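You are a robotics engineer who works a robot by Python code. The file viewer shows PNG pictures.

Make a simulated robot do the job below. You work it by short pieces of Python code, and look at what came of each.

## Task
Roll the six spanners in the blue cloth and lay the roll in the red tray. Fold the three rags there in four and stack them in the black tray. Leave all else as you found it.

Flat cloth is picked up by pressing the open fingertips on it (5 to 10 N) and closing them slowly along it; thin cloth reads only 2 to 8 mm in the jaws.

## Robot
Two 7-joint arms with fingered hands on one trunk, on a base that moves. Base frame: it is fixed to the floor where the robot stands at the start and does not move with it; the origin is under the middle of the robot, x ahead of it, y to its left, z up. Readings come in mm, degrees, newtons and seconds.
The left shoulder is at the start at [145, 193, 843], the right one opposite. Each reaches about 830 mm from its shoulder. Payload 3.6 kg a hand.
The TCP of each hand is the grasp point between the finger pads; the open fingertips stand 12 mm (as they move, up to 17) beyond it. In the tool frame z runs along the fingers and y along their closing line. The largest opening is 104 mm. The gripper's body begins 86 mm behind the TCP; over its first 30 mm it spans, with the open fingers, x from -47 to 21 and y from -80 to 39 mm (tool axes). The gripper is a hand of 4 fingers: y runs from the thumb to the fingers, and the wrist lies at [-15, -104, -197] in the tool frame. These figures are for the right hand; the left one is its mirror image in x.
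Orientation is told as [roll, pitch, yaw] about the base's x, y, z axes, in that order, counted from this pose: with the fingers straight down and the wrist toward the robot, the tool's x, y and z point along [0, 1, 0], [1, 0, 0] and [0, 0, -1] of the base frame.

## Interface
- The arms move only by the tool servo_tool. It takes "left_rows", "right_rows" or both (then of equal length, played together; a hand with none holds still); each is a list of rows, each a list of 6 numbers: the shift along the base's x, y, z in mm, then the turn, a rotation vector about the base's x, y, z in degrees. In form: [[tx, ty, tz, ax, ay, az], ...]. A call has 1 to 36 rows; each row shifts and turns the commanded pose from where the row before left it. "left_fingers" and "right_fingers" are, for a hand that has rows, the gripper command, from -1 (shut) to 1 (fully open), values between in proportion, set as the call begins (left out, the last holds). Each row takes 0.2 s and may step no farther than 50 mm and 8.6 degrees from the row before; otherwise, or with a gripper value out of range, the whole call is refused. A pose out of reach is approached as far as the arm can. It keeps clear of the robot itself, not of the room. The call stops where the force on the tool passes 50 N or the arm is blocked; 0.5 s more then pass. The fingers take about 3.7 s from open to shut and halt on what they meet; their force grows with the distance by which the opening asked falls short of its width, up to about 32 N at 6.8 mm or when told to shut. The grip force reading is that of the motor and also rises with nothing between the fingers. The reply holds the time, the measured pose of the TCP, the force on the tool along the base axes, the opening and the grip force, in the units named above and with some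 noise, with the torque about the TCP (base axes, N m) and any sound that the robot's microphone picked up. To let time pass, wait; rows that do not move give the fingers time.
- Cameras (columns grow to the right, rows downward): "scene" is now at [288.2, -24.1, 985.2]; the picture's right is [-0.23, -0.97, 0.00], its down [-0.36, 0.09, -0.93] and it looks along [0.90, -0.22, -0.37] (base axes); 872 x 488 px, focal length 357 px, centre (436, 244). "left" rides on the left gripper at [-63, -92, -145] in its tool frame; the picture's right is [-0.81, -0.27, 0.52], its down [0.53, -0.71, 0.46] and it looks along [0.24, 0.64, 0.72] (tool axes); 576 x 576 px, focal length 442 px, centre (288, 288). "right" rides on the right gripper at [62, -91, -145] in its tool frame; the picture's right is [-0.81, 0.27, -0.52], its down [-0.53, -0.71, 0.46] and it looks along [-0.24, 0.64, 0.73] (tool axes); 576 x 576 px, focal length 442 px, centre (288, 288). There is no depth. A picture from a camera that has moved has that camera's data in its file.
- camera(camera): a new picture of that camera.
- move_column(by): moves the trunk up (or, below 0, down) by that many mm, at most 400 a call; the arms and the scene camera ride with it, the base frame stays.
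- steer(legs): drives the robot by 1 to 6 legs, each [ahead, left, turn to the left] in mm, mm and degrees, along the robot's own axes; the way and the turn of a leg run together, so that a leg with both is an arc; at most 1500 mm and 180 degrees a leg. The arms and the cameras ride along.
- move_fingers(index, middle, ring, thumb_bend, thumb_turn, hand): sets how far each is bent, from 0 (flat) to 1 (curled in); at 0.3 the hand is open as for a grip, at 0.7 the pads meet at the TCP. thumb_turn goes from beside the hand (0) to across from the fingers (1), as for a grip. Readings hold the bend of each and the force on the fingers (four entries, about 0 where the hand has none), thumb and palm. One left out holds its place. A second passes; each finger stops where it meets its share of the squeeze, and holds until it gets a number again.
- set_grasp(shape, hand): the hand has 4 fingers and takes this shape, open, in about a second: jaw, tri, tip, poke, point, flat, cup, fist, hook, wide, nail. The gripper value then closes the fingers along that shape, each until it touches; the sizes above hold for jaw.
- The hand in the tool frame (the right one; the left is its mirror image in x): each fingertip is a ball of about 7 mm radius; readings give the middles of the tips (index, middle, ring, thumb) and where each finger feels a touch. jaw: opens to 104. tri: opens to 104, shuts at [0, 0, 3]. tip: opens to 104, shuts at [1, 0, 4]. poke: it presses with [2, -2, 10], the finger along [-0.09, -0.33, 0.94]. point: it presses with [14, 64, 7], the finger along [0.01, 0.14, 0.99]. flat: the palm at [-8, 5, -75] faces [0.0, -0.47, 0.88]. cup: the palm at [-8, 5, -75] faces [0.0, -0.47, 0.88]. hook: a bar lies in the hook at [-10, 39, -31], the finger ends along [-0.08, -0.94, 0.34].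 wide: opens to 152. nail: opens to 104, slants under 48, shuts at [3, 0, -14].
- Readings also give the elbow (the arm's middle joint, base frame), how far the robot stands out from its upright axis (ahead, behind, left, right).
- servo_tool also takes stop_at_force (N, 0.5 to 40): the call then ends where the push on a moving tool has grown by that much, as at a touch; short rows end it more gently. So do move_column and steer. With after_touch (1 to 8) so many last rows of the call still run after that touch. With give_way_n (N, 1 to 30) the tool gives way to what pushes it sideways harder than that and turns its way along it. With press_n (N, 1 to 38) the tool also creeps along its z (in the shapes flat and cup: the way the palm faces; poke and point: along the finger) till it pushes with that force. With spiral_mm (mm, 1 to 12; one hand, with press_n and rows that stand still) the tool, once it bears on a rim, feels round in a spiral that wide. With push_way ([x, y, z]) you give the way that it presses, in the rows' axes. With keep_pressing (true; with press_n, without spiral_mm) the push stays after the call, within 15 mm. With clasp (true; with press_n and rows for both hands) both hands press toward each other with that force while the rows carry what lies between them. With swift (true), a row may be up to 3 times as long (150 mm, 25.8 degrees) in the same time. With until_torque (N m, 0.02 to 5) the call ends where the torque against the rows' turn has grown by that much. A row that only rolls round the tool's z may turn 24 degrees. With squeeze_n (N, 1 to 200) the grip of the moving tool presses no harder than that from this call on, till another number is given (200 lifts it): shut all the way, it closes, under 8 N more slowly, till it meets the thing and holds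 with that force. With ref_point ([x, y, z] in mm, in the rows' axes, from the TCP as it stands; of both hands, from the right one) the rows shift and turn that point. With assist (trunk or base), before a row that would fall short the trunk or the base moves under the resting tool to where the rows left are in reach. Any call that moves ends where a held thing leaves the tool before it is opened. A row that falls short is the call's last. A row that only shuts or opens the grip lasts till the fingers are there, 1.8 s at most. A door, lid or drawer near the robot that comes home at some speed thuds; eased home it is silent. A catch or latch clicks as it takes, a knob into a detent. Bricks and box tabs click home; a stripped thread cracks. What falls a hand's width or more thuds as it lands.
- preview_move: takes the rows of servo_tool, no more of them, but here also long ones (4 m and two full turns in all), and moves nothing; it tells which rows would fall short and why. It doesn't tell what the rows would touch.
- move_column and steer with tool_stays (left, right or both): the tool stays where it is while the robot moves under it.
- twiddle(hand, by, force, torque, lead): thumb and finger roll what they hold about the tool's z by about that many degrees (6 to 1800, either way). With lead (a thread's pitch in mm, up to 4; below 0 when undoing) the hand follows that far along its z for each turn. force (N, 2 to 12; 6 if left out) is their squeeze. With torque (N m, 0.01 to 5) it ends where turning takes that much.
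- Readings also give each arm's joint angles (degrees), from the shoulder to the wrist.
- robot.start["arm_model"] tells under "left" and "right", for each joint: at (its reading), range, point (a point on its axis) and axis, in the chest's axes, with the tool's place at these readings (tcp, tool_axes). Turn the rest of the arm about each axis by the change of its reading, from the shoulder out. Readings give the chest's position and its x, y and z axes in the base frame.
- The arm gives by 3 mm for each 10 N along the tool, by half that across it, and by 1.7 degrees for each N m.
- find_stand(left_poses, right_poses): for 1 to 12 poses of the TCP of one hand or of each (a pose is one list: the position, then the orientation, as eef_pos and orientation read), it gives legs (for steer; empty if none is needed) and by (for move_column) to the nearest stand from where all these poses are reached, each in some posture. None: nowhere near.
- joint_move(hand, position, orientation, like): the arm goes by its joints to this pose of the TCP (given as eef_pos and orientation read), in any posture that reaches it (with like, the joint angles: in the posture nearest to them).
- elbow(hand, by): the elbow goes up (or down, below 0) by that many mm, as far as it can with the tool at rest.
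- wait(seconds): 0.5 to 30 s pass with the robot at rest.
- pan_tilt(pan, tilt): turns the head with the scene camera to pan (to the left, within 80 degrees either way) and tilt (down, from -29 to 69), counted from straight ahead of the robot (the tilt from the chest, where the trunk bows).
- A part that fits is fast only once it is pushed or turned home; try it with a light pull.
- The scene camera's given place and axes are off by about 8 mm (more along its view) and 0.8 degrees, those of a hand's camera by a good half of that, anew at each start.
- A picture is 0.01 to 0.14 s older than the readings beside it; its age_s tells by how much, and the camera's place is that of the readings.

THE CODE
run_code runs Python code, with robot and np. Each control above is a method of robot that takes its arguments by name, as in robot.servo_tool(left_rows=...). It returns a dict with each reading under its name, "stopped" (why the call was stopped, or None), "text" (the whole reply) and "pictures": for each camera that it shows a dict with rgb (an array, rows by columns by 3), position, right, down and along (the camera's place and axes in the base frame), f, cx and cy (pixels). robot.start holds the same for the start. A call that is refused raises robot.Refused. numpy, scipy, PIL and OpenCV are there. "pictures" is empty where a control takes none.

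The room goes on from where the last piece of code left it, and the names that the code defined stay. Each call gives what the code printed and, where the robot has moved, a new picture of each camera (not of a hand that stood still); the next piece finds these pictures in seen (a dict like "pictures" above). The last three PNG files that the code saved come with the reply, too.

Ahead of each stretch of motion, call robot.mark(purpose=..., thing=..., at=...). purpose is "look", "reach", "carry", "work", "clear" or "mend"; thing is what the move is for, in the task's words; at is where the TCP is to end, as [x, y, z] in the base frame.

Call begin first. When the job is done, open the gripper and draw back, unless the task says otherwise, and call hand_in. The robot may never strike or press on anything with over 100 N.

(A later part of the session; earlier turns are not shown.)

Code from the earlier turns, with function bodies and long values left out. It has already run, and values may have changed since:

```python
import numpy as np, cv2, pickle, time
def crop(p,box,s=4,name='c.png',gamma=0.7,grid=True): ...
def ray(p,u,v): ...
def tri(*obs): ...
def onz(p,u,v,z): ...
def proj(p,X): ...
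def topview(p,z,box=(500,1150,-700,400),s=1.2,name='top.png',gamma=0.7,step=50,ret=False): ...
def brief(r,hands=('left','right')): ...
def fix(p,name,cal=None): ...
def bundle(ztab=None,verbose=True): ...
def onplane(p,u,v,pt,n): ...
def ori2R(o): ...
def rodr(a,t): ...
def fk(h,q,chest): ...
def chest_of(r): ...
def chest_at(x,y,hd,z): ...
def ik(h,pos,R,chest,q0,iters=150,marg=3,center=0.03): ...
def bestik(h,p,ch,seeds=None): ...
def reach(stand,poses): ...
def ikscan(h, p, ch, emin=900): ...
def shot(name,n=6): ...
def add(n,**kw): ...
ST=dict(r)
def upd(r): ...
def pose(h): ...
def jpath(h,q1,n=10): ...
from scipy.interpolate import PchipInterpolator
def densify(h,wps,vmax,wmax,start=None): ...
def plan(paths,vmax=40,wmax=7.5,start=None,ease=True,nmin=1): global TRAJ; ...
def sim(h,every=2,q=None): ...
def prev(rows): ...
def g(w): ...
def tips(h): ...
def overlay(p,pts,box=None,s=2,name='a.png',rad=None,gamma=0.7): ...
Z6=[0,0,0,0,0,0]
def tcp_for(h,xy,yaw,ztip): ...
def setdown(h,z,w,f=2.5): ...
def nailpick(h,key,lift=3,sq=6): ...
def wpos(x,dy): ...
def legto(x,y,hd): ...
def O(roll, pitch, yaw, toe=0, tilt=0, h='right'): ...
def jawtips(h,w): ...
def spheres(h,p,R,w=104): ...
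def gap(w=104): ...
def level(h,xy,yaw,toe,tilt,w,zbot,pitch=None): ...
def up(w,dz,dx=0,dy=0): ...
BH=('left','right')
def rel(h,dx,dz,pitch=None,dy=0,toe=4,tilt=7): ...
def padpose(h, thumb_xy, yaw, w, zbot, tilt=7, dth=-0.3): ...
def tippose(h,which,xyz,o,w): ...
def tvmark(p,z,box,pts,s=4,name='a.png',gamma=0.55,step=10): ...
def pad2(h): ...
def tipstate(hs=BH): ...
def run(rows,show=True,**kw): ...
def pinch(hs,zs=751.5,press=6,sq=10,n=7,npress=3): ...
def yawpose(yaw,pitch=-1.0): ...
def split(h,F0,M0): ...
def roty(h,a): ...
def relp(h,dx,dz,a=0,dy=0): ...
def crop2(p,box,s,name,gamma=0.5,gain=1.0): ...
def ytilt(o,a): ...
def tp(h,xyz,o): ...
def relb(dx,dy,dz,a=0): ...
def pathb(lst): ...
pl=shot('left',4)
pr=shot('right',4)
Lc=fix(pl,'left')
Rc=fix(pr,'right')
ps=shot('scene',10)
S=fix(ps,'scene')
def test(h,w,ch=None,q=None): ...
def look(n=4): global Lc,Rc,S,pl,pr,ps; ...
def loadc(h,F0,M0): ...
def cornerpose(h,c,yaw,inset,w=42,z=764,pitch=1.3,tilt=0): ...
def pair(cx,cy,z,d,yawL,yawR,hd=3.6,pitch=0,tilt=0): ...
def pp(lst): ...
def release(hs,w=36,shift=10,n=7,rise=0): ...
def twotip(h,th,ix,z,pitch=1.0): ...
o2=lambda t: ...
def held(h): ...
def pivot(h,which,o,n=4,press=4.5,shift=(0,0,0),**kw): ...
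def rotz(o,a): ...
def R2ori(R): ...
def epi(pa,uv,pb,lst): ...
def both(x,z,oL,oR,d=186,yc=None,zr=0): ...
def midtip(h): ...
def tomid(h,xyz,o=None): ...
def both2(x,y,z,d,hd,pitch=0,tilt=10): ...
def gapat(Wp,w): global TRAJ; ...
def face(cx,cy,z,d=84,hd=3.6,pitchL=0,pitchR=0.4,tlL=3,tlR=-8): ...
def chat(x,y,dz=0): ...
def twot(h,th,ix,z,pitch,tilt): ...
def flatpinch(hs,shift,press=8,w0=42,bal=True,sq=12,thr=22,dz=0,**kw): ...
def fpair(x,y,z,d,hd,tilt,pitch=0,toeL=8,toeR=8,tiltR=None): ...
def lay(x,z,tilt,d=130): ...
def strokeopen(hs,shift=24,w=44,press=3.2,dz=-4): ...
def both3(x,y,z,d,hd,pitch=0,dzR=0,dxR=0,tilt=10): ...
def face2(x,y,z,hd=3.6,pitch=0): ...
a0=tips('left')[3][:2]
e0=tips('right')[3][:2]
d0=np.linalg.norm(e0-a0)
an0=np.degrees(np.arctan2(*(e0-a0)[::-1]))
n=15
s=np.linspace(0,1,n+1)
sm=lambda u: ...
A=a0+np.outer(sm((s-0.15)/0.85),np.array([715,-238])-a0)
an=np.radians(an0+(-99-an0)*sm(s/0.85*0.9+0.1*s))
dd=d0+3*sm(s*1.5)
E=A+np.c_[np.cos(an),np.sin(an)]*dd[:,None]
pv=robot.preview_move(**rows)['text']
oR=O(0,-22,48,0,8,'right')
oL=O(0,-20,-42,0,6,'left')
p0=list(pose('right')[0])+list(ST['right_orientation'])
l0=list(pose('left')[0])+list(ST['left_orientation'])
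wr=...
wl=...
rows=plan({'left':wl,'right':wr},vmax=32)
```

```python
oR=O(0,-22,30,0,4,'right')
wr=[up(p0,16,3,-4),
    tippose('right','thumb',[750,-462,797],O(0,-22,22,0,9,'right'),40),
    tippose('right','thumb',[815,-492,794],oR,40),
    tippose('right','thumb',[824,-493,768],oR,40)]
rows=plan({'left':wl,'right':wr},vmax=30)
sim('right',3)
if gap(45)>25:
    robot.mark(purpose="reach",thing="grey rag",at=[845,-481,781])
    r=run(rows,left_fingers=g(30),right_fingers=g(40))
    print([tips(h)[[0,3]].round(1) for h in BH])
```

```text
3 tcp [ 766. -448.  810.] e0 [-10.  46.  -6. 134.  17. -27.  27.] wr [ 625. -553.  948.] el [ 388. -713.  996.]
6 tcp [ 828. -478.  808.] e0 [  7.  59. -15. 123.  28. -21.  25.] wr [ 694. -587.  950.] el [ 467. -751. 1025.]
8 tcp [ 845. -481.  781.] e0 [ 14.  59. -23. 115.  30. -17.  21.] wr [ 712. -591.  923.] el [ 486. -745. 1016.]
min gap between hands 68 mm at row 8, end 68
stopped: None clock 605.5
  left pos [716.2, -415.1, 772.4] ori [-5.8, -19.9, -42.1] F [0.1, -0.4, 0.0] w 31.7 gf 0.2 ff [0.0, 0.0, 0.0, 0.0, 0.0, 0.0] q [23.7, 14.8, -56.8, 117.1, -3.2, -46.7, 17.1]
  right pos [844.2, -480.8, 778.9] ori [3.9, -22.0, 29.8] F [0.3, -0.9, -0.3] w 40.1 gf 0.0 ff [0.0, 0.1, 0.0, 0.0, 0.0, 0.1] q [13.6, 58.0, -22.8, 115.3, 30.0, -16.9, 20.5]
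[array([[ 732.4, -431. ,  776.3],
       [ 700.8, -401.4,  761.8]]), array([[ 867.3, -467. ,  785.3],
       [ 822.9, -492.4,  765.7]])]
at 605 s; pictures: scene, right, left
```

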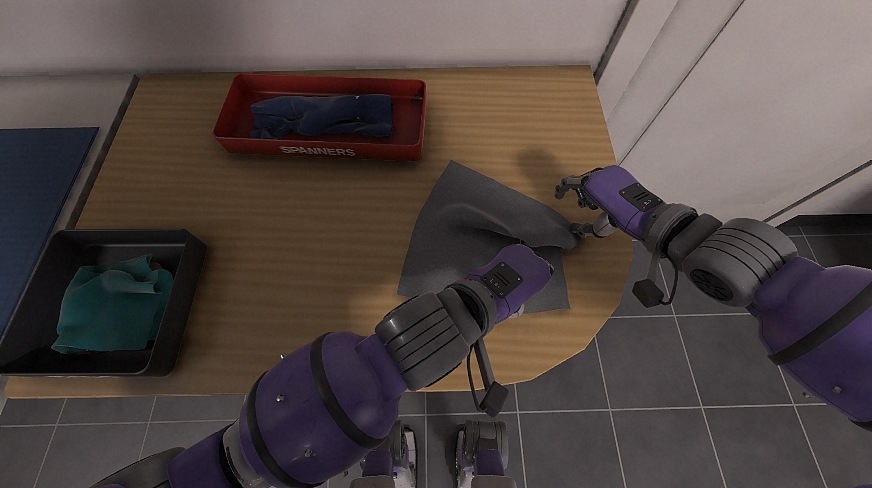

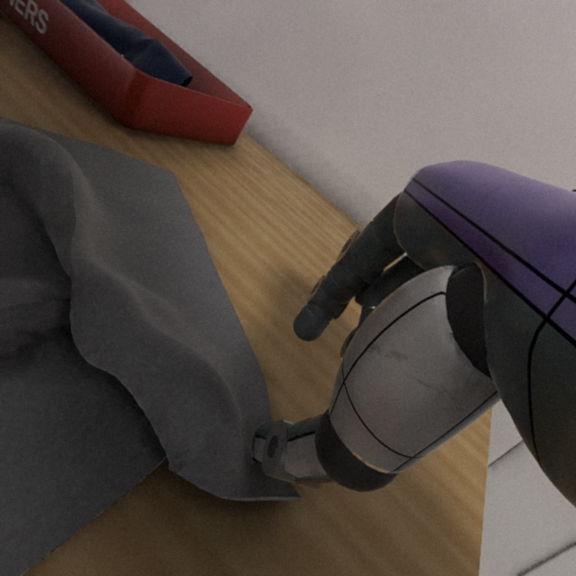

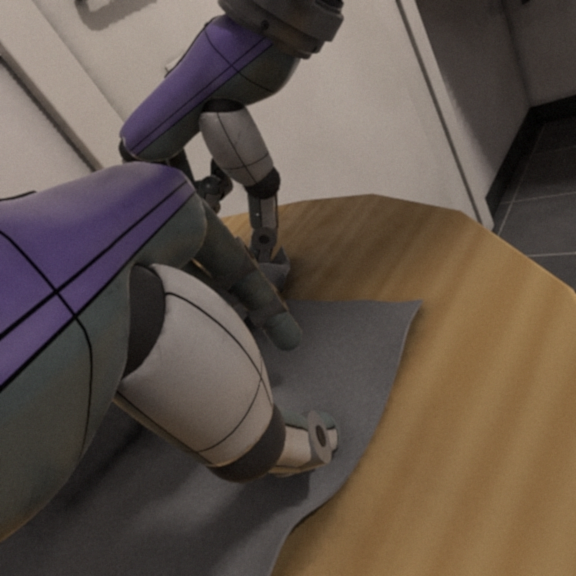

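```python
robot.mark(purpose="work",thing="grey rag",at=[938,-487,773])
run({'left_rows':[[0,0,-2,0,0,0],Z6,Z6],'right_rows':[[0,0,-6,0,0,0],Z6,Z6]},press_n=4,push_way=[0,0,-1],show=False);tipstate(BH)
t=tips('right')[3][:2]
way=np.array([t,[860,-505],[895,-506],[917,-498]])
s=np.r_[0,np.cumsum(np.linalg.norm(np.diff(way,axis=0),axis=1))];n=8;wv=np.ones(n);wv[0]=0.6;wv[-1]=0.5
P=PchipInterpolator(s,way)(np.r_[0,np.cumsum(wv)]/wv.sum()*s[-1])
r=run({'left_rows':[Z6]*n,'right_rows':[list(d)+[0,0,0,0] for d in np.diff(P,axis=0)]},press_n=4,push_way=[0,0,-1])
print([tips(h)[3].round(1) for h in BH])
look()
topview(S,752,box=(600,1100,-600,-100),s=2,name='t.png',gamma=0.7)
```

```text
left w 31.9 gf 0.1 d 45.2 [-0.5 22.7  4.1] [ -0.5 -22.5   2.8] z [773.8 759.5] F [-0.1, 0.6, 3.4]
   right w 39.7 gf 0.0 d 53.0 [ 0.2 27.3  4.1] [  0.5 -25.7   2.5] z [778.6 760.2] F [-0.8, -1.3, 6.4]
stopped: None clock 608.7
  left pos [717.0, -415.5, 771.0] ori [-5.8, -20.1, -42.1] F [0.5, -0.3, 4.0] w 30.4 gf 0.0 ff [0.0, 0.0, 0.1, 0.1, 0.0, 0.0] q [23.7, 14.7, -56.7, 116.7, -3.1, -46.1, 17.1]
  right pos [937.4, -487.5, 773.7] ori [3.9, -22.0, 29.7] F [-0.6, -0.9, 3.0] w 39.9 gf 0.2 ff [0.0, 0.0, 0.0, 0.0, 0.0, 0.1] q [44.5, 57.9, -47.4, 97.4, 47.5, -12.8, 12.2]
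[array([ 701.5, -401.8,  760.3]), array([ 915.9, -501. ,  760. ])]
at 609 s; pictures: scene, right, t.png
```

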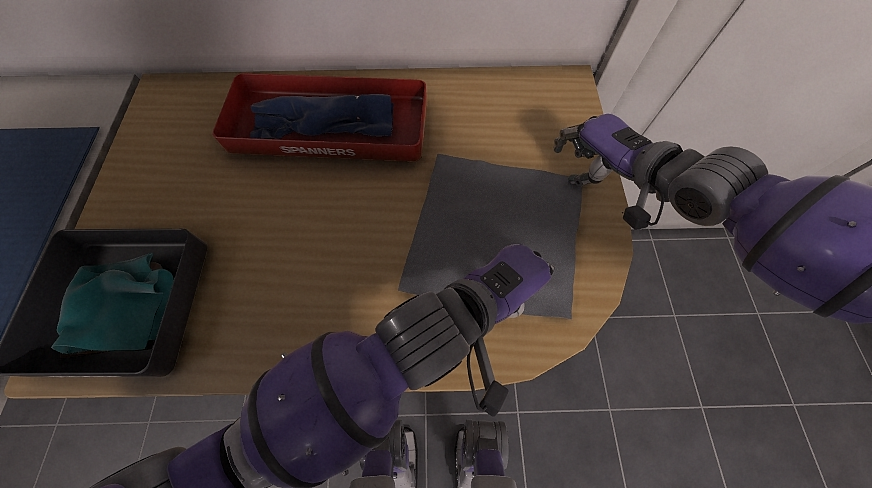

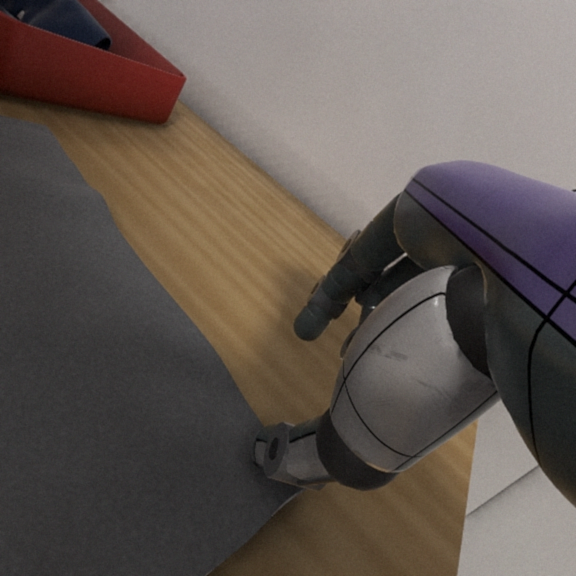

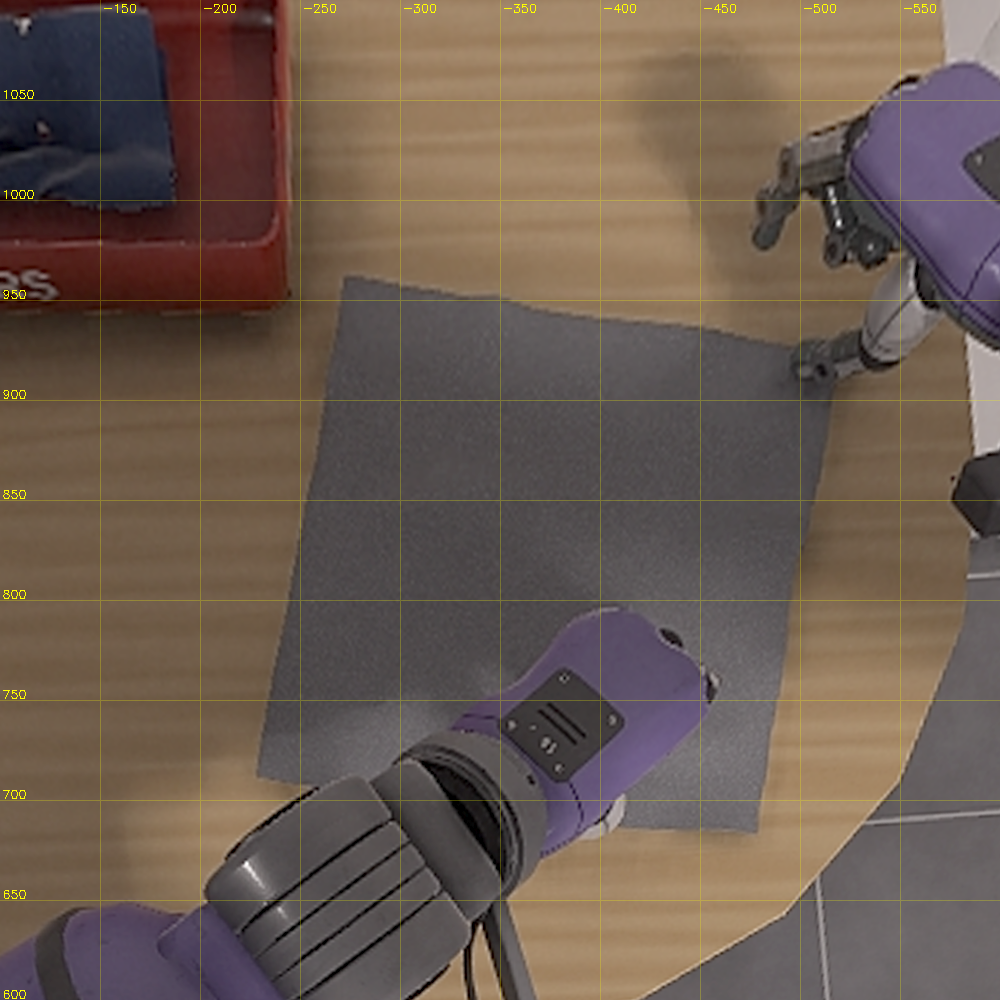

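```python
p0=list(pose('right')[0])+list(ST['right_orientation']);l0=list(pose('left')[0])+list(ST['left_orientation'])
oL=O(0,-0.4,-8.5,0,10,'left');oR=O(0,0.2,-8.5,0,10,'right')
wl=[up(l0,14),tippose('left','mid',[770,-350,795],O(0,-11,-26,0,8,'left'),42),tippose('left','mid',[826,-285,788],oL,42),tippose('left','mid',[832,-281,777],oL,42)]
wr=[up(p0,14),tippose('right','mid',[885,-485,798],O(0,-11,12,0,7,'right'),42),tippose('right','mid',[814,-469,788],oR,42),tippose('right','mid',[808,-467,777],oR,42)]
rows=plan({'left':wl,'right':wr},vmax=28);prev(rows);sim('left',4);sim('right',4)
if gap(44)>25:
    robot.mark(purpose="reach",thing="grey rag middle line",at=[808,-467,765])
    run(rows,left_fingers=g(42),right_fingers=g(42));tipstate()
    look(5)
    tvmark(S,752,(640,1000,-560,-180),np.r_[tips('left')[[0,3]],tips('right')[[0,3]]],s=3,name='a.png',step=20,gamma=0.6)
    tvmark(Rc,752,(740,980,-540,-240),tips('right')[[0,3]],s=3.5,name='b.png',step=20,gamma=0.55);
```

```text
preview: 9 rows: every row is in reach
left fingertips at the last pose, as now bent (base frame): [[853.0, -284.0, 775.0], [830.0, -262.0, 823.0], [829.0, -245.0, 828.0], [809.0, -277.0, 776.0]]
right fingertips at the last pose, as now bent (base frame): [[834.0, -470.0, 774.0], [801.0, -483.0, 823.0], [795.0, -500.0, 829.0], [778.0, -463.0, 775.0]]
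4 tcp [ 761. -360.  798.] e0 [ 26.  13. -48. 123.  -1. -64.  23.] wr [ 654. -255.  965.] el [469. -49. 882.]
8 tcp [ 826. -284.  791.] e0 [ 33.  11. -37. 117.   3. -78.  33.] wr [ 729. -220.  982.] el [513. -53. 886.]
9 tcp [ 832. -280.  781.] e0 [ 34.  12. -37. 114.   4. -76.  33.] wr [ 735. -216.  972.] el [514. -48. 887.]
4 tcp [ 894. -486.  801.] e0 [ 29.  54. -26. 116.  27. -42.  36.] wr [ 763. -559.  968.] el [ 528. -725.  996.]
8 tcp [ 814. -470.  791.] e0 [ 18.  44. -21. 130.  12. -71.  59.] wr [ 704. -503.  983.] el [ 487. -693.  957.]
9 tcp [ 808. -468.  781.] e0 [ 17.  43. -22. 129.  10. -69.  59.] wr [ 698. -501.  973.] el [ 481. -691.  955.]
min gap between hands 72 mm at row 8, end 75
stopped: None clock 611.0
  left pos [831.4, -280.1, 778.2] ori [-10.3, -0.3, -8.2] F [-0.1, -0.4, 0.2] w 44.1 gf 0.0 ff [0.0, 0.0, 0.1, 0.0, 0.0, 0.1] q [33.6, 12.0, -37.1, 114.2, 4.2, -75.2, 33.1]
  right pos [807.2, -467.1, 778.4] ori [10.1, 0.1, -8.4] F [0.0, -0.5, -0.2] w 40.9 gf 0.1 ff [0.0, 0.0, 0.0, 0.0, 0.0, 0.0] q [16.4, 42.8, -21.6, 129.3, 9.7, -69.0, 58.7]
   left w 44.1 gf 0.0 d 57.2 [-0.5 28.1  3.9] [ -0.2 -29.1   3.3] z [774.6 774.8] F [-0.1, -0.4, 0.2]
   right w 40.9 gf 0.1 d 57.3 [ 0.1 28.9  3.3] [  0.3 -28.4   3.4] z [775.1 775.2] F [0.0, -0.5, -0.2]
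at 611 s; pictures: scene, right, left, a.png, b.png
```

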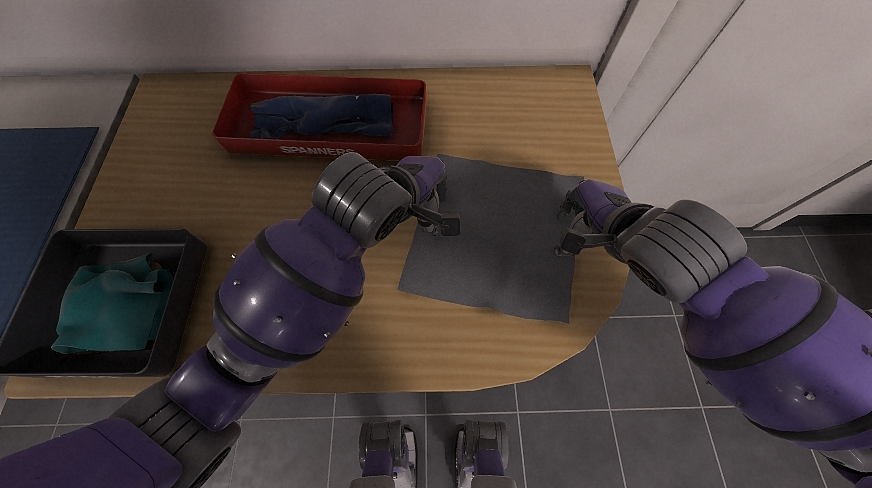

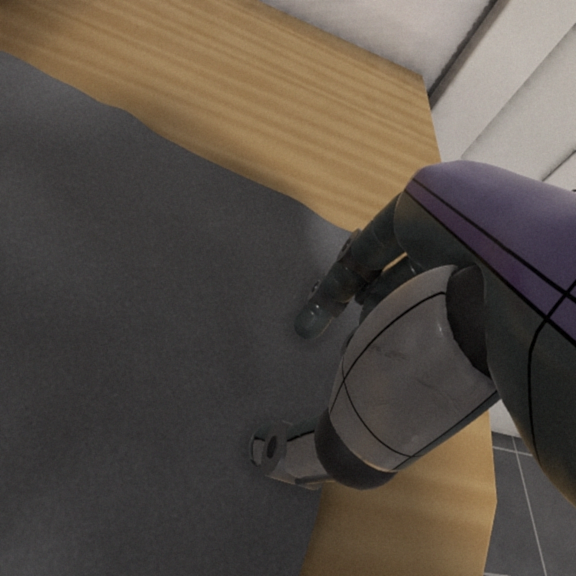

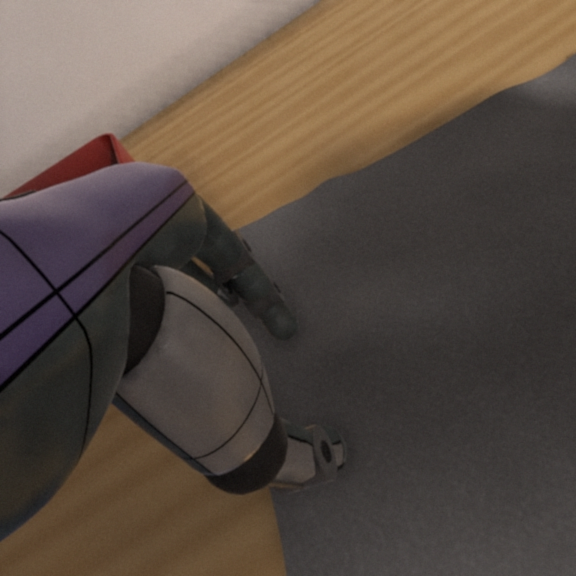

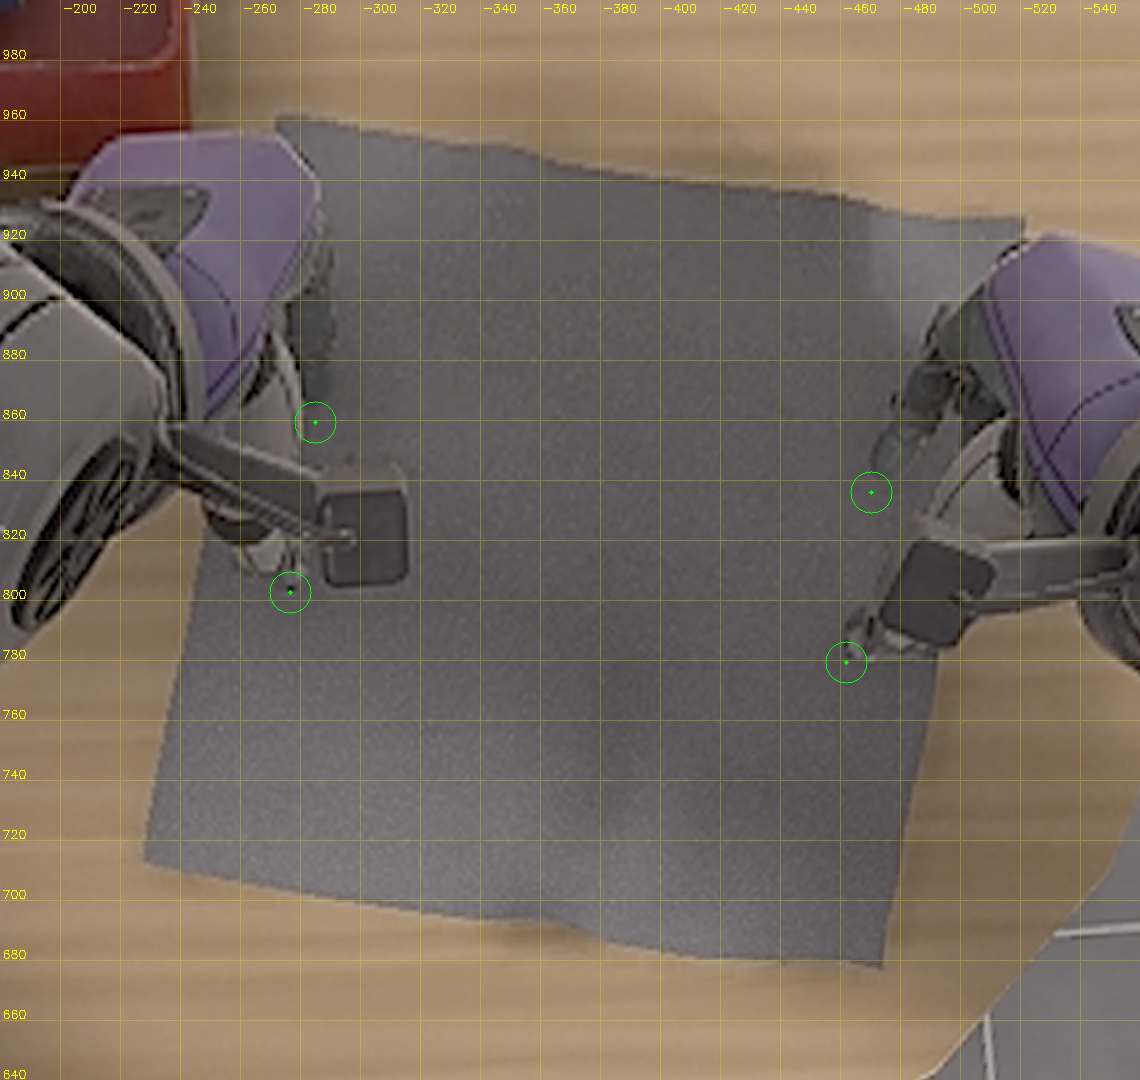

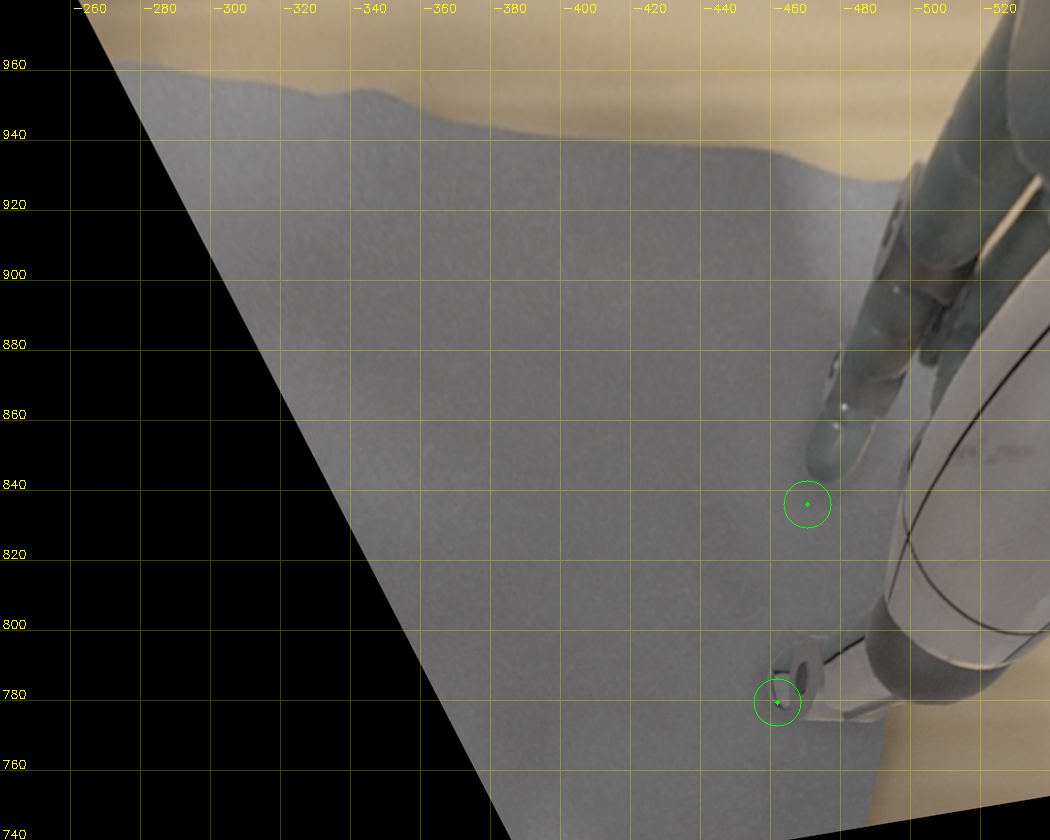

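```python
TL=tomid('left',[832.7,-281,762.5],O(0,-0.4,-9.5,0,10,'left'));TR=tomid('right',[806.6,-467,762.5],O(0,0.2,-9.5,0,10,'right'))
robot.mark(purpose="work",thing="grey rag",at=[round(v) for v in TR[:3]])
run(plan({'left':[TL],'right':[TR]},vmax=9),show=False);print(tips('left')[[0,3]].round(1),tips('right')[[0,3]].round(1))
flatpinch(BH,shift=5.5,press=8,w0=43,push_way=[0,0,-1])
print(held('left'),held('right'),midtip('left'),midtip('right'))
look(3)
topview(S,752,box=(640,1000,-560,-180),s=3,name='a.png',gamma=0.6,step=20)
```

```text
[[ 861.2 -285.6  762.6]
 [ 804.9 -275.5  763. ]] [[ 834.7 -471.9  762. ]
 [ 778.2 -462.3  762.1]]
   load {'left': (-39, 10.0), 'right': (-24, 10.9)}
   load {'left': (-10, 3.3), 'right': (33, 9.3)}
   left w 29.6 gf 2.7 d 30.0 [-0.9 14.7  2.5] [ -0.7 -15.2   0.4] z [758.3 760.6] F [-0.7, -0.2, 3.4]
   right w 40.5 gf 0.1 d 55.0 [-0.6 26.6  4.3] [  0.3 -28.4   3.4] z [757.7 759.3] F [-0.8, -0.7, 9.0]
   left w 8.0 gf 1.0 d 18.6 [-1.4  8.   3.4] [ -1.  -10.6   2.5] z [758.9 759.9] F [-2.1, 0.1, 8.2]
   right w 8.6 gf 0.0 d 17.4 [0.5 7.2 3.1] [ -1.  -10.1   1.8] z [758.  759.3] F [-1.9, 0.0, 8.1]
   left w 6.3 gf 11.4 d 15.6 [-1.1  6.8  3.3] [-1.4 -8.7  1.8] z [758.5 760.1] F [-1.2, -0.4, 4.7]
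   right w 7.1 gf 11.5 d 15.9 [2.  7.  1.9] [ 0.5 -8.8  1.9] z [759.3 759.4] F [-0.8, 0.2, 3.7]
True True [ 838.46647346 -282.28959248  759.31373087] [ 810.73291098 -466.20902802  759.36350802]
at 618 s; pictures: scene, right, left, a.png
```

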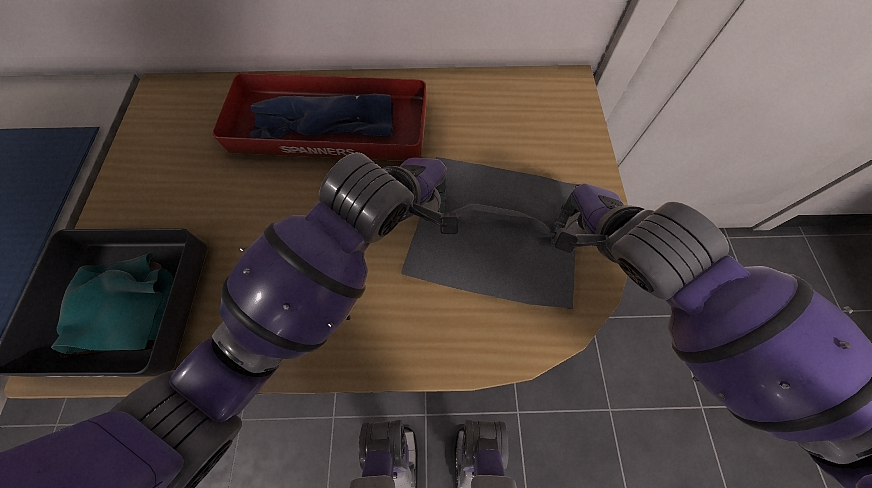

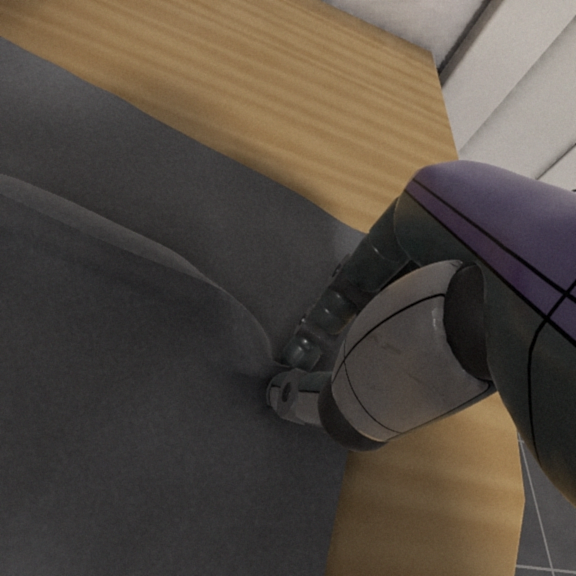

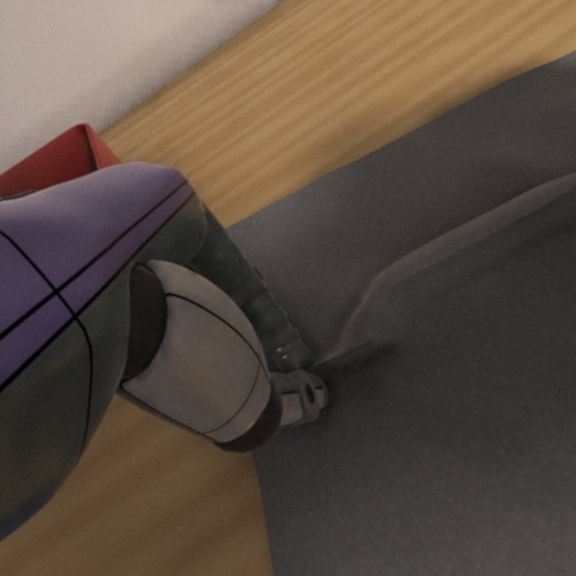

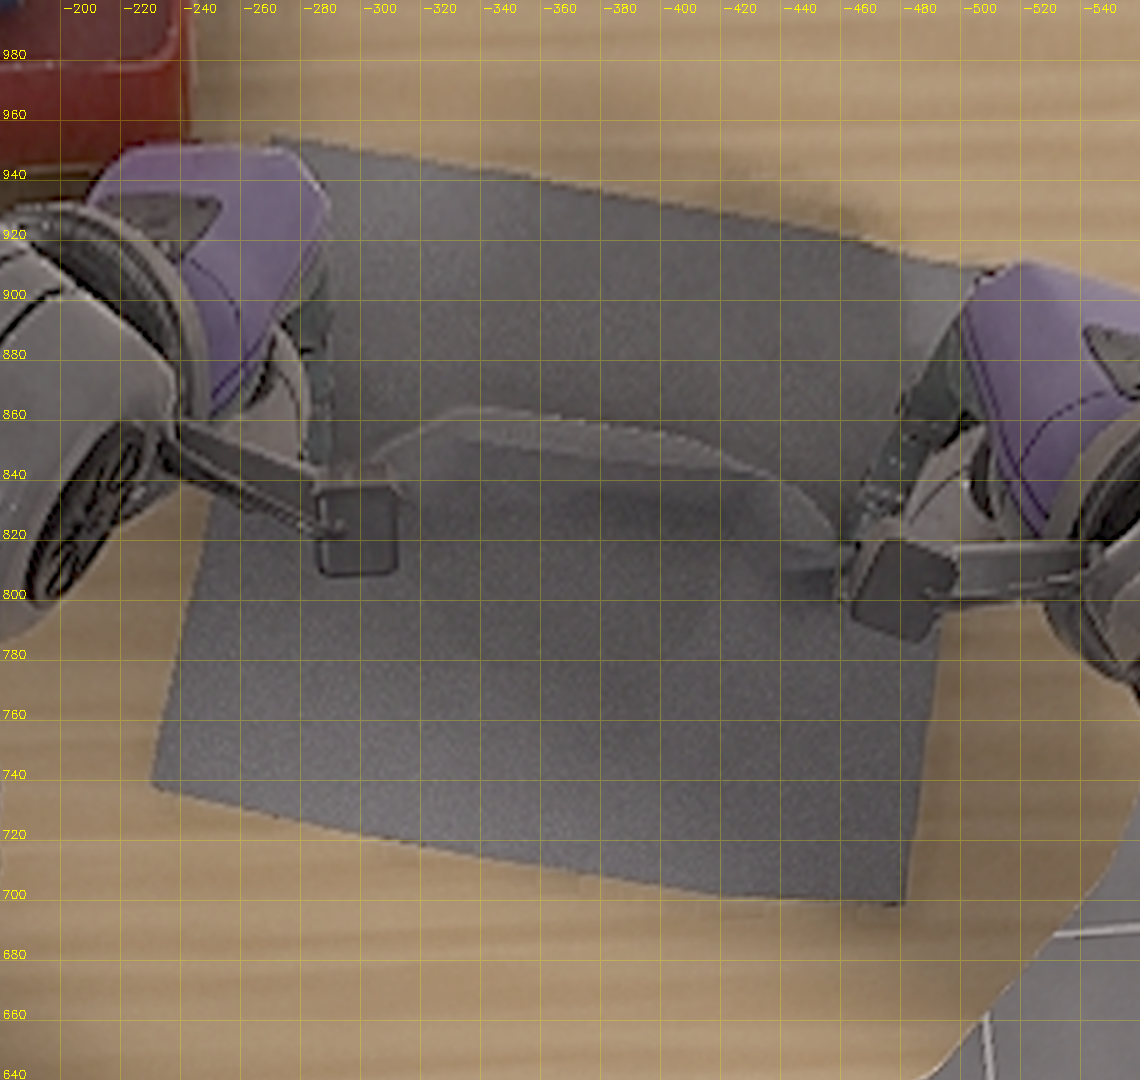

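```python
pL=pose('left')[0];pR=pose('right')[0];D=np.linalg.norm((pL-pR)[:2]);c=(pL+pR)/2
hd0=np.degrees(np.arctan2(pR[0]-pL[0],pL[1]-pR[1]));print(pL,pR,D,hd0)
robot.mark(purpose='work',thing='grey rag',at=[736,-413,890])
r=upd(robot.move_column(by=90));print(r['stopped'],ST['chest position'],pose('left')[0],pose('right')[0]);tipstate()
if held('left') and held('right') and not r['stopped']:
    W=pp([both3(c[0]-8,c[1]+4,880,D+0.5,hd0+2),both3(780,-345,893,D+1,-1),both3(732,-322,893,D+1,3.6)])
    rows=plan(W,vmax=18);gap(10)
    pv=robot.preview_move(**rows)['text'];print(pv[:150])
    if 'every row is in reach' in pv:
        run(rows);tipstate()
look(3)
crop2(ps,(350,160,600,320),5,'a.png',gamma=0.55,gain=1.2)
```

```text
[ 839.7 -280.8  761.6] [ 811.4 -467.9  761. ] 189.22816915036722 -8.601133277856174
None [404.9, -296.2, 1295.2] [ 837.9 -280.8  847.1] [ 810.9 -468.7  846.9]
   left w 6.3 gf 11.8 d 15.6 [-1.1  6.8  3.3] [-1.4 -8.7  1.8] z [844.  845.7] F [-0.8, -0.3, 0.3]
   right w 6.7 gf 12.3 d 15.9 [1.5 7.  3.2] [ 0.5 -8.8  1.9] z [843.9 845.3] F [-0.4, -0.8, 0.1]
min gap between hands 76 mm at row 3, end 76
every row is in reach
left fingertips at the last pose, as now bent (base frame): [[734.0, -228.0, 893.0], [724.0, -209.0, 952.0], [721.0, -191.0, 956
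stopped: None clock 621.7
  left pos [726.9, -227.1, 895.5] ori [-9.9, -0.4, 3.6] F [-0.2, -0.4, -0.2] w 6.3 gf 12.1 ff [0.0, 0.0, 0.0, 0.0, 0.0, 0.0] q [7.6, 19.0, -34.6, 131.3, -4.7, -81.3, 43.5]
  right pos [738.2, -416.3, 894.6] ori [10.3, -0.1, 3.4] F [0.3, -0.6, -0.4] w 6.5 gf 11.4 ff [0.1, 0.0, 0.1, 0.0, 0.1, 0.0] q [-1.0, 29.6, -17.5, 134.6, 10.6, -73.4, 37.8]
   left w 6.3 gf 12.1 d 13.6 [-1.1  6.8  3.3] [-0.4 -6.7  1.9] z [892.5 893.7] F [-0.2, -0.4, -0.2]
   right w 6.5 gf 11.4 d 14.3 [2.3 6.1 3.2] [-0.4 -7.9  2.2] z [891.9 892.4] F [0.3, -0.6, -0.4]
at 623 s; pictures: scene, right, left, a.png
```

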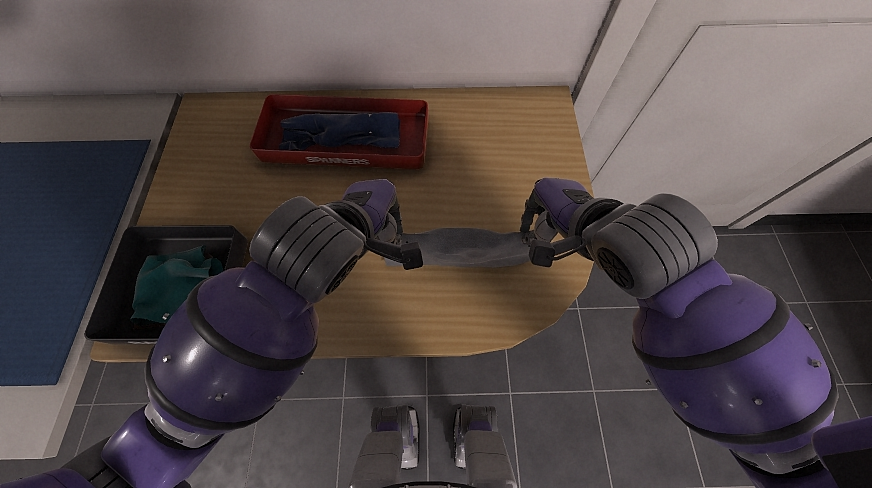

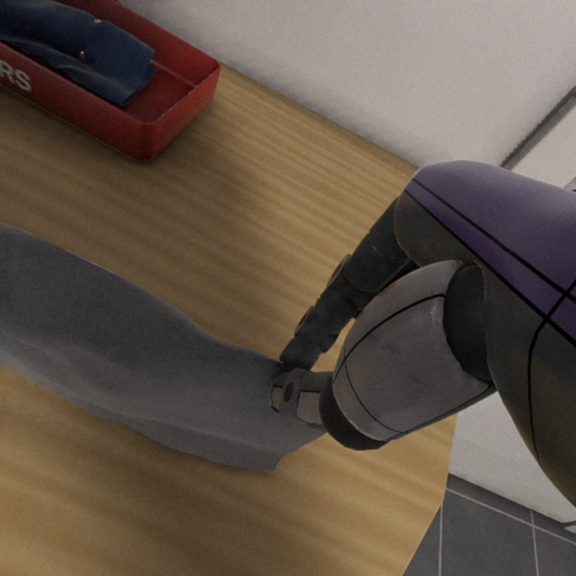

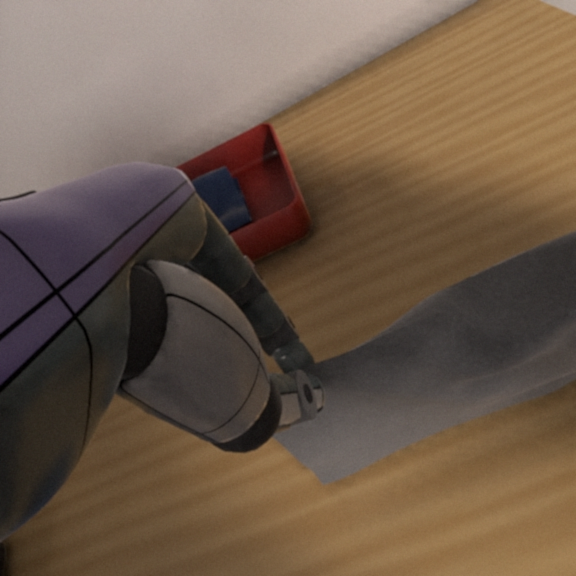

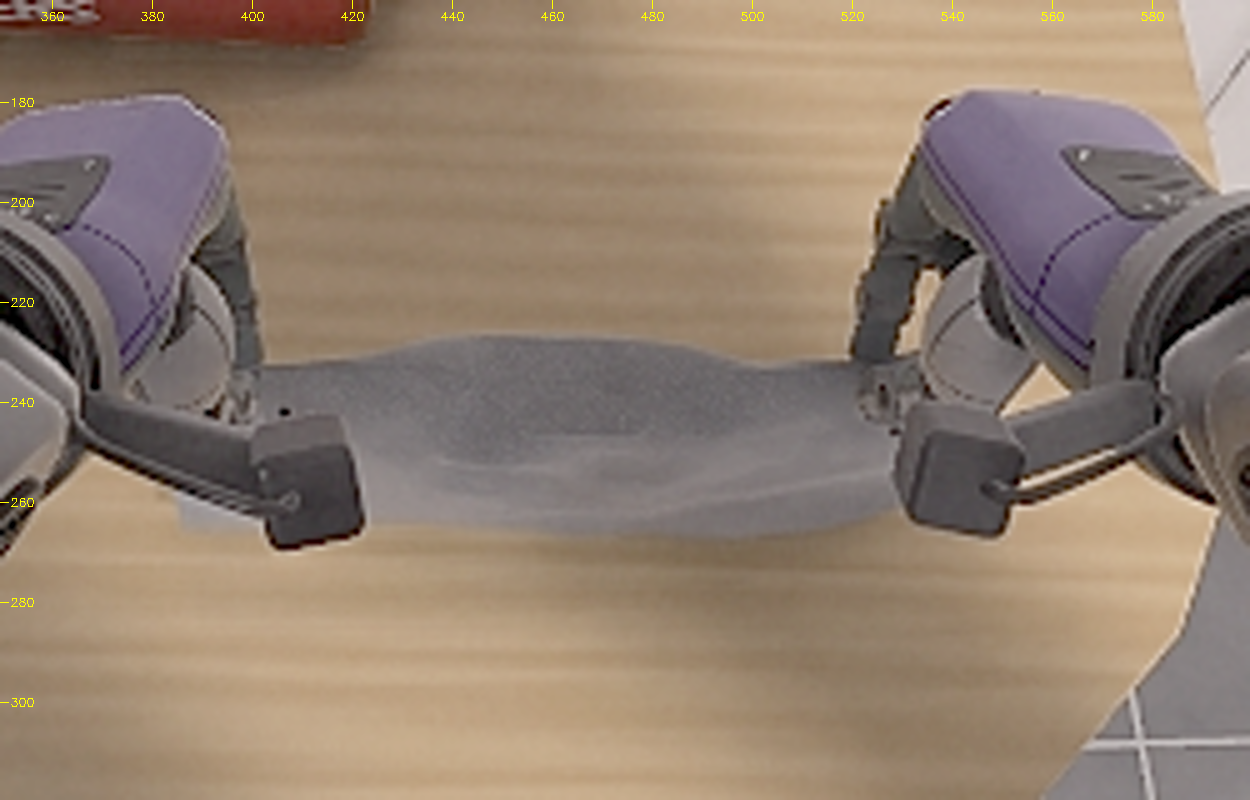

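```python
print(tri((S,386,265),(Lc,328,484)))
for z in (775,780,785): print(z,onz(Rc,274,470,z).round(0))
crop2(pl,(230,340,480,510),4,'b.png',gamma=0.55,gain=1.2)
crop2(pr,(110,340,360,510),4,'c.png',gamma=0.55,gain=1.2)
```

```text
(array([ 724.4, -195.1,  764.3]), [1.1, 1.1])
775 [ 743. -450.  775.]
780 [ 741. -448.  780.]
785 [ 740. -447.  785.]
at 623 s; pictures: b.png, c.png
```

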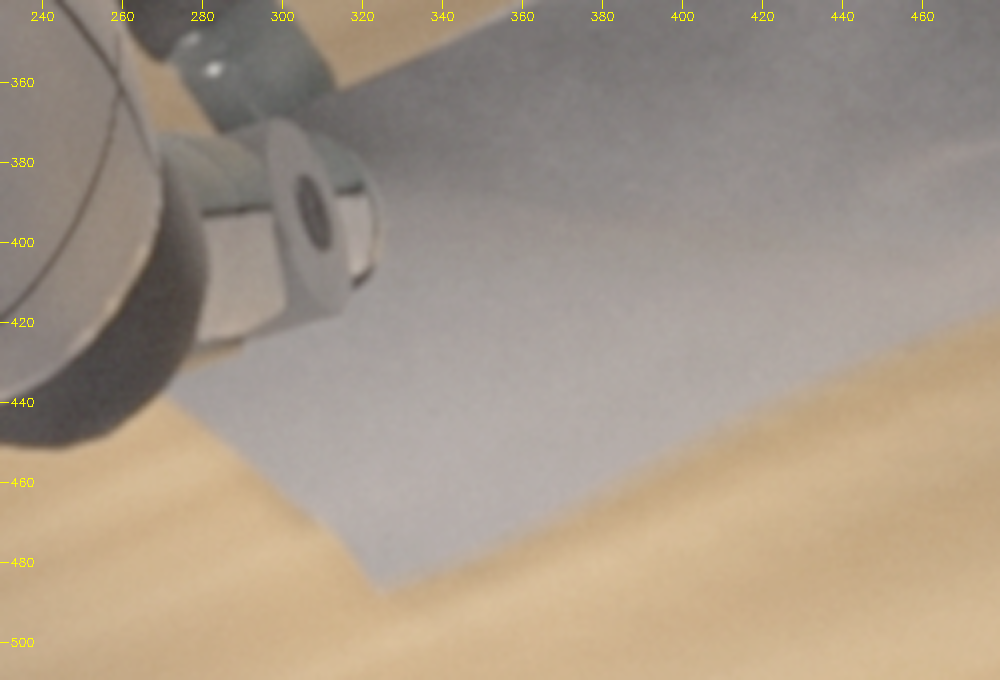

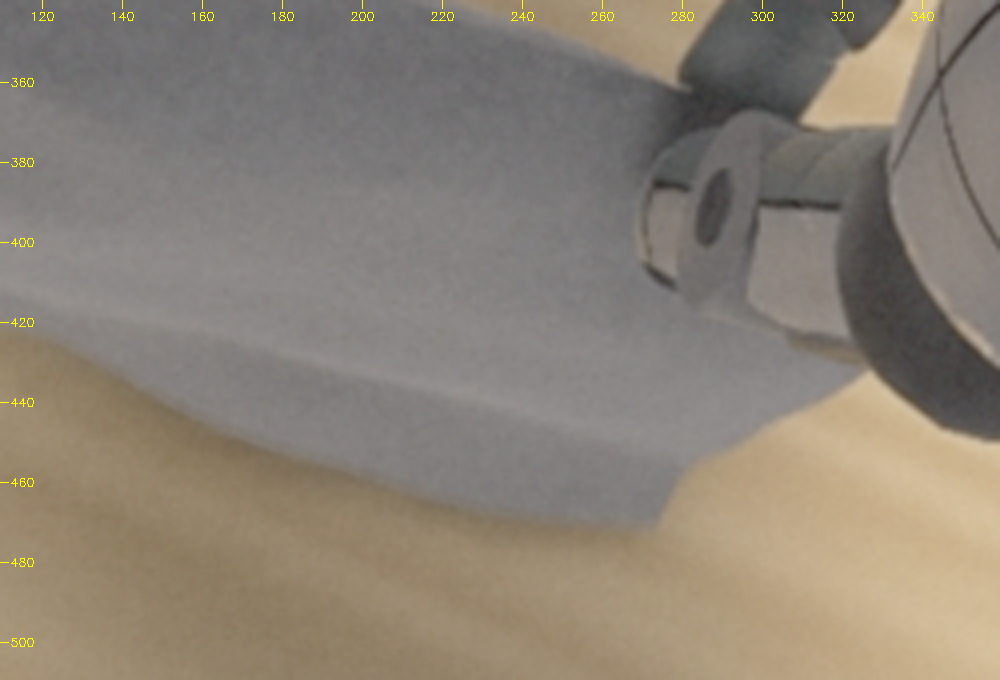

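```python
for cy in (-350,-322):
    F=face(802,cy,764,d=78,hd=3.6,tlL=2,tlR=-10)
    for h in BH:
        plan({h:[[ (F[h][0]+pose(h)[0][0])/2,(F[h][1]+pose(h)[0][1])/2,830]+O(0,-4,3.6+(45 if h=='right' else -45),0,6,h),F[h]]},vmax=24)
        print(h,cy);sim(h,100)
print(robot.start['arm_model']['right'])
```

```text
left -350
13 tcp [ 841. -348.  764.] e0 [ 55.   4. -64.  49.  77. -54. -65.] wr [ 856. -242.  961.] el [ 631.  -93. 1067.]
right -350
13 tcp [ 763. -352.  764.] e0 [ 35.  38. -58.  93.  66. -45. -61.] wr [ 750. -457.  962.] el [ 560. -654. 1055.]
left -322
13 tcp [ 841. -320.  764.] e0 [ 54.   8. -63.  52.  78. -55. -66.] wr [ 856. -214.  961.] el [ 627.  -71. 1065.]
right -322
13 tcp [ 763. -324.  764.] e0 [ 36.  35. -60.  92.  62. -45. -56.] wr [ 750. -429.  962.] el [ 569. -636. 1048.]
{'at': [161.69, 51.47, -56.97, 109.87, -88.43, 115.16, -123.37], 'range': [[-66.0, 170.0], [-23.0, 147.0], [-147.0, 147.0], [2.0, 144.0], [-164.0, 164.0], [-115.0, 115.0], [-172.0, 172.0]], 'point': [[20.0, -124.6, 0.0], [20.0, -192.6, 0.0], [38.3, -265.8, 55.4], [72.0, -421.4, 207.7], [41.1, -367.9, 282.0], [-29.3, -219.7, 388.9], [25.3, -219.7, 382.1]], 'axis': [[0.0, -1.0, 0.0], [0.9494, 0.0, -0.3141], [0.1957, -0.7822, 0.5915], [-0.9299, -0.3396, -0.1415], [-0.3595, 0.7571, 0.5455], [-0.1035, 0.5487, -0.8296], [0.9922, -0.0007, -0.1243]], 'slides': [False, False, False, False, False, False, False], 'tcp': [185.0, -204.9, 326.5], 'tool_axes': [[0.0005, 1.0, -0.0017], [0.6964, 0.0009, 0.7176], [0.7176, -0.0016, -0.6964]]}
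at 623 s; pictures: none, as the robot has not moved
```

```python
W=pp([both3(735,-341,882,D+1,3.6),both3(758,-346,868,D+1,3.6),both3(797,-345,838,D+1,3.6,2),both3(835,-343,800,D+1,3.6,5),both3(867,-341,768,D+1,3.6,7)])
rows=plan(W,vmax=15)
gap(10);pv=robot.preview_move(**rows)['text'];print(pv[:60])
robot.mark(purpose='work',thing='grey rag',at=[873,-436,768])
if 'every row is in reach' in pv:
    run(rows);tipstate()
look(4)
topview(S,753,box=(680,980,-500,-170),s=3.2,name='a.png',gamma=0.55,step=20)
topview(Lc,753,box=(700,900,-480,-190),s=3.5,name='b.png',gamma=0.55,step=20)
topview(Rc,753,box=(700,900,-490,-210),s=3.5,name='c.png',gamma=0.55,step=20)
```

```text
min gap between hands 76 mm at row 0, end 76
every row is in reach
left fingertips at the last pose, as n
stopped: None clock 629.2
  left pos [862.0, -245.4, 767.4] ori [-9.7, 7.3, 3.8] F [-0.4, -0.2, 0.4] w 6.1 gf 11.9 ff [0.0, 0.1, 0.1, 0.1, 0.0, 0.0] q [32.5, 11.3, -41.5, 80.0, 8.2, -59.9, 45.0]
  right pos [873.3, -435.4, 767.5] ori [9.9, 6.9, 3.7] F [-0.2, -0.7, -0.1] w 5.0 gf 12.2 ff [0.0, 0.0, 0.0, 0.0, 0.0, 0.0] q [23.9, 22.4, -23.1, 85.3, 22.4, -56.2, 23.9]
   left w 6.1 gf 11.9 d 13.8 [-1.9  6.5  2.9] [-0.5 -7.2  1.9] z [764.1 766.5] F [-0.4, -0.2, 0.4]
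   right w 5.0 gf 12.2 d 14.6 [1.1 7.3 3.2] [-1.  -7.1  2.5] z [763.7 765.7] F [-0.2, -0.7, -0.1]
at 629 s; pictures: scene, right, left, a.png, b.png, c.png
```

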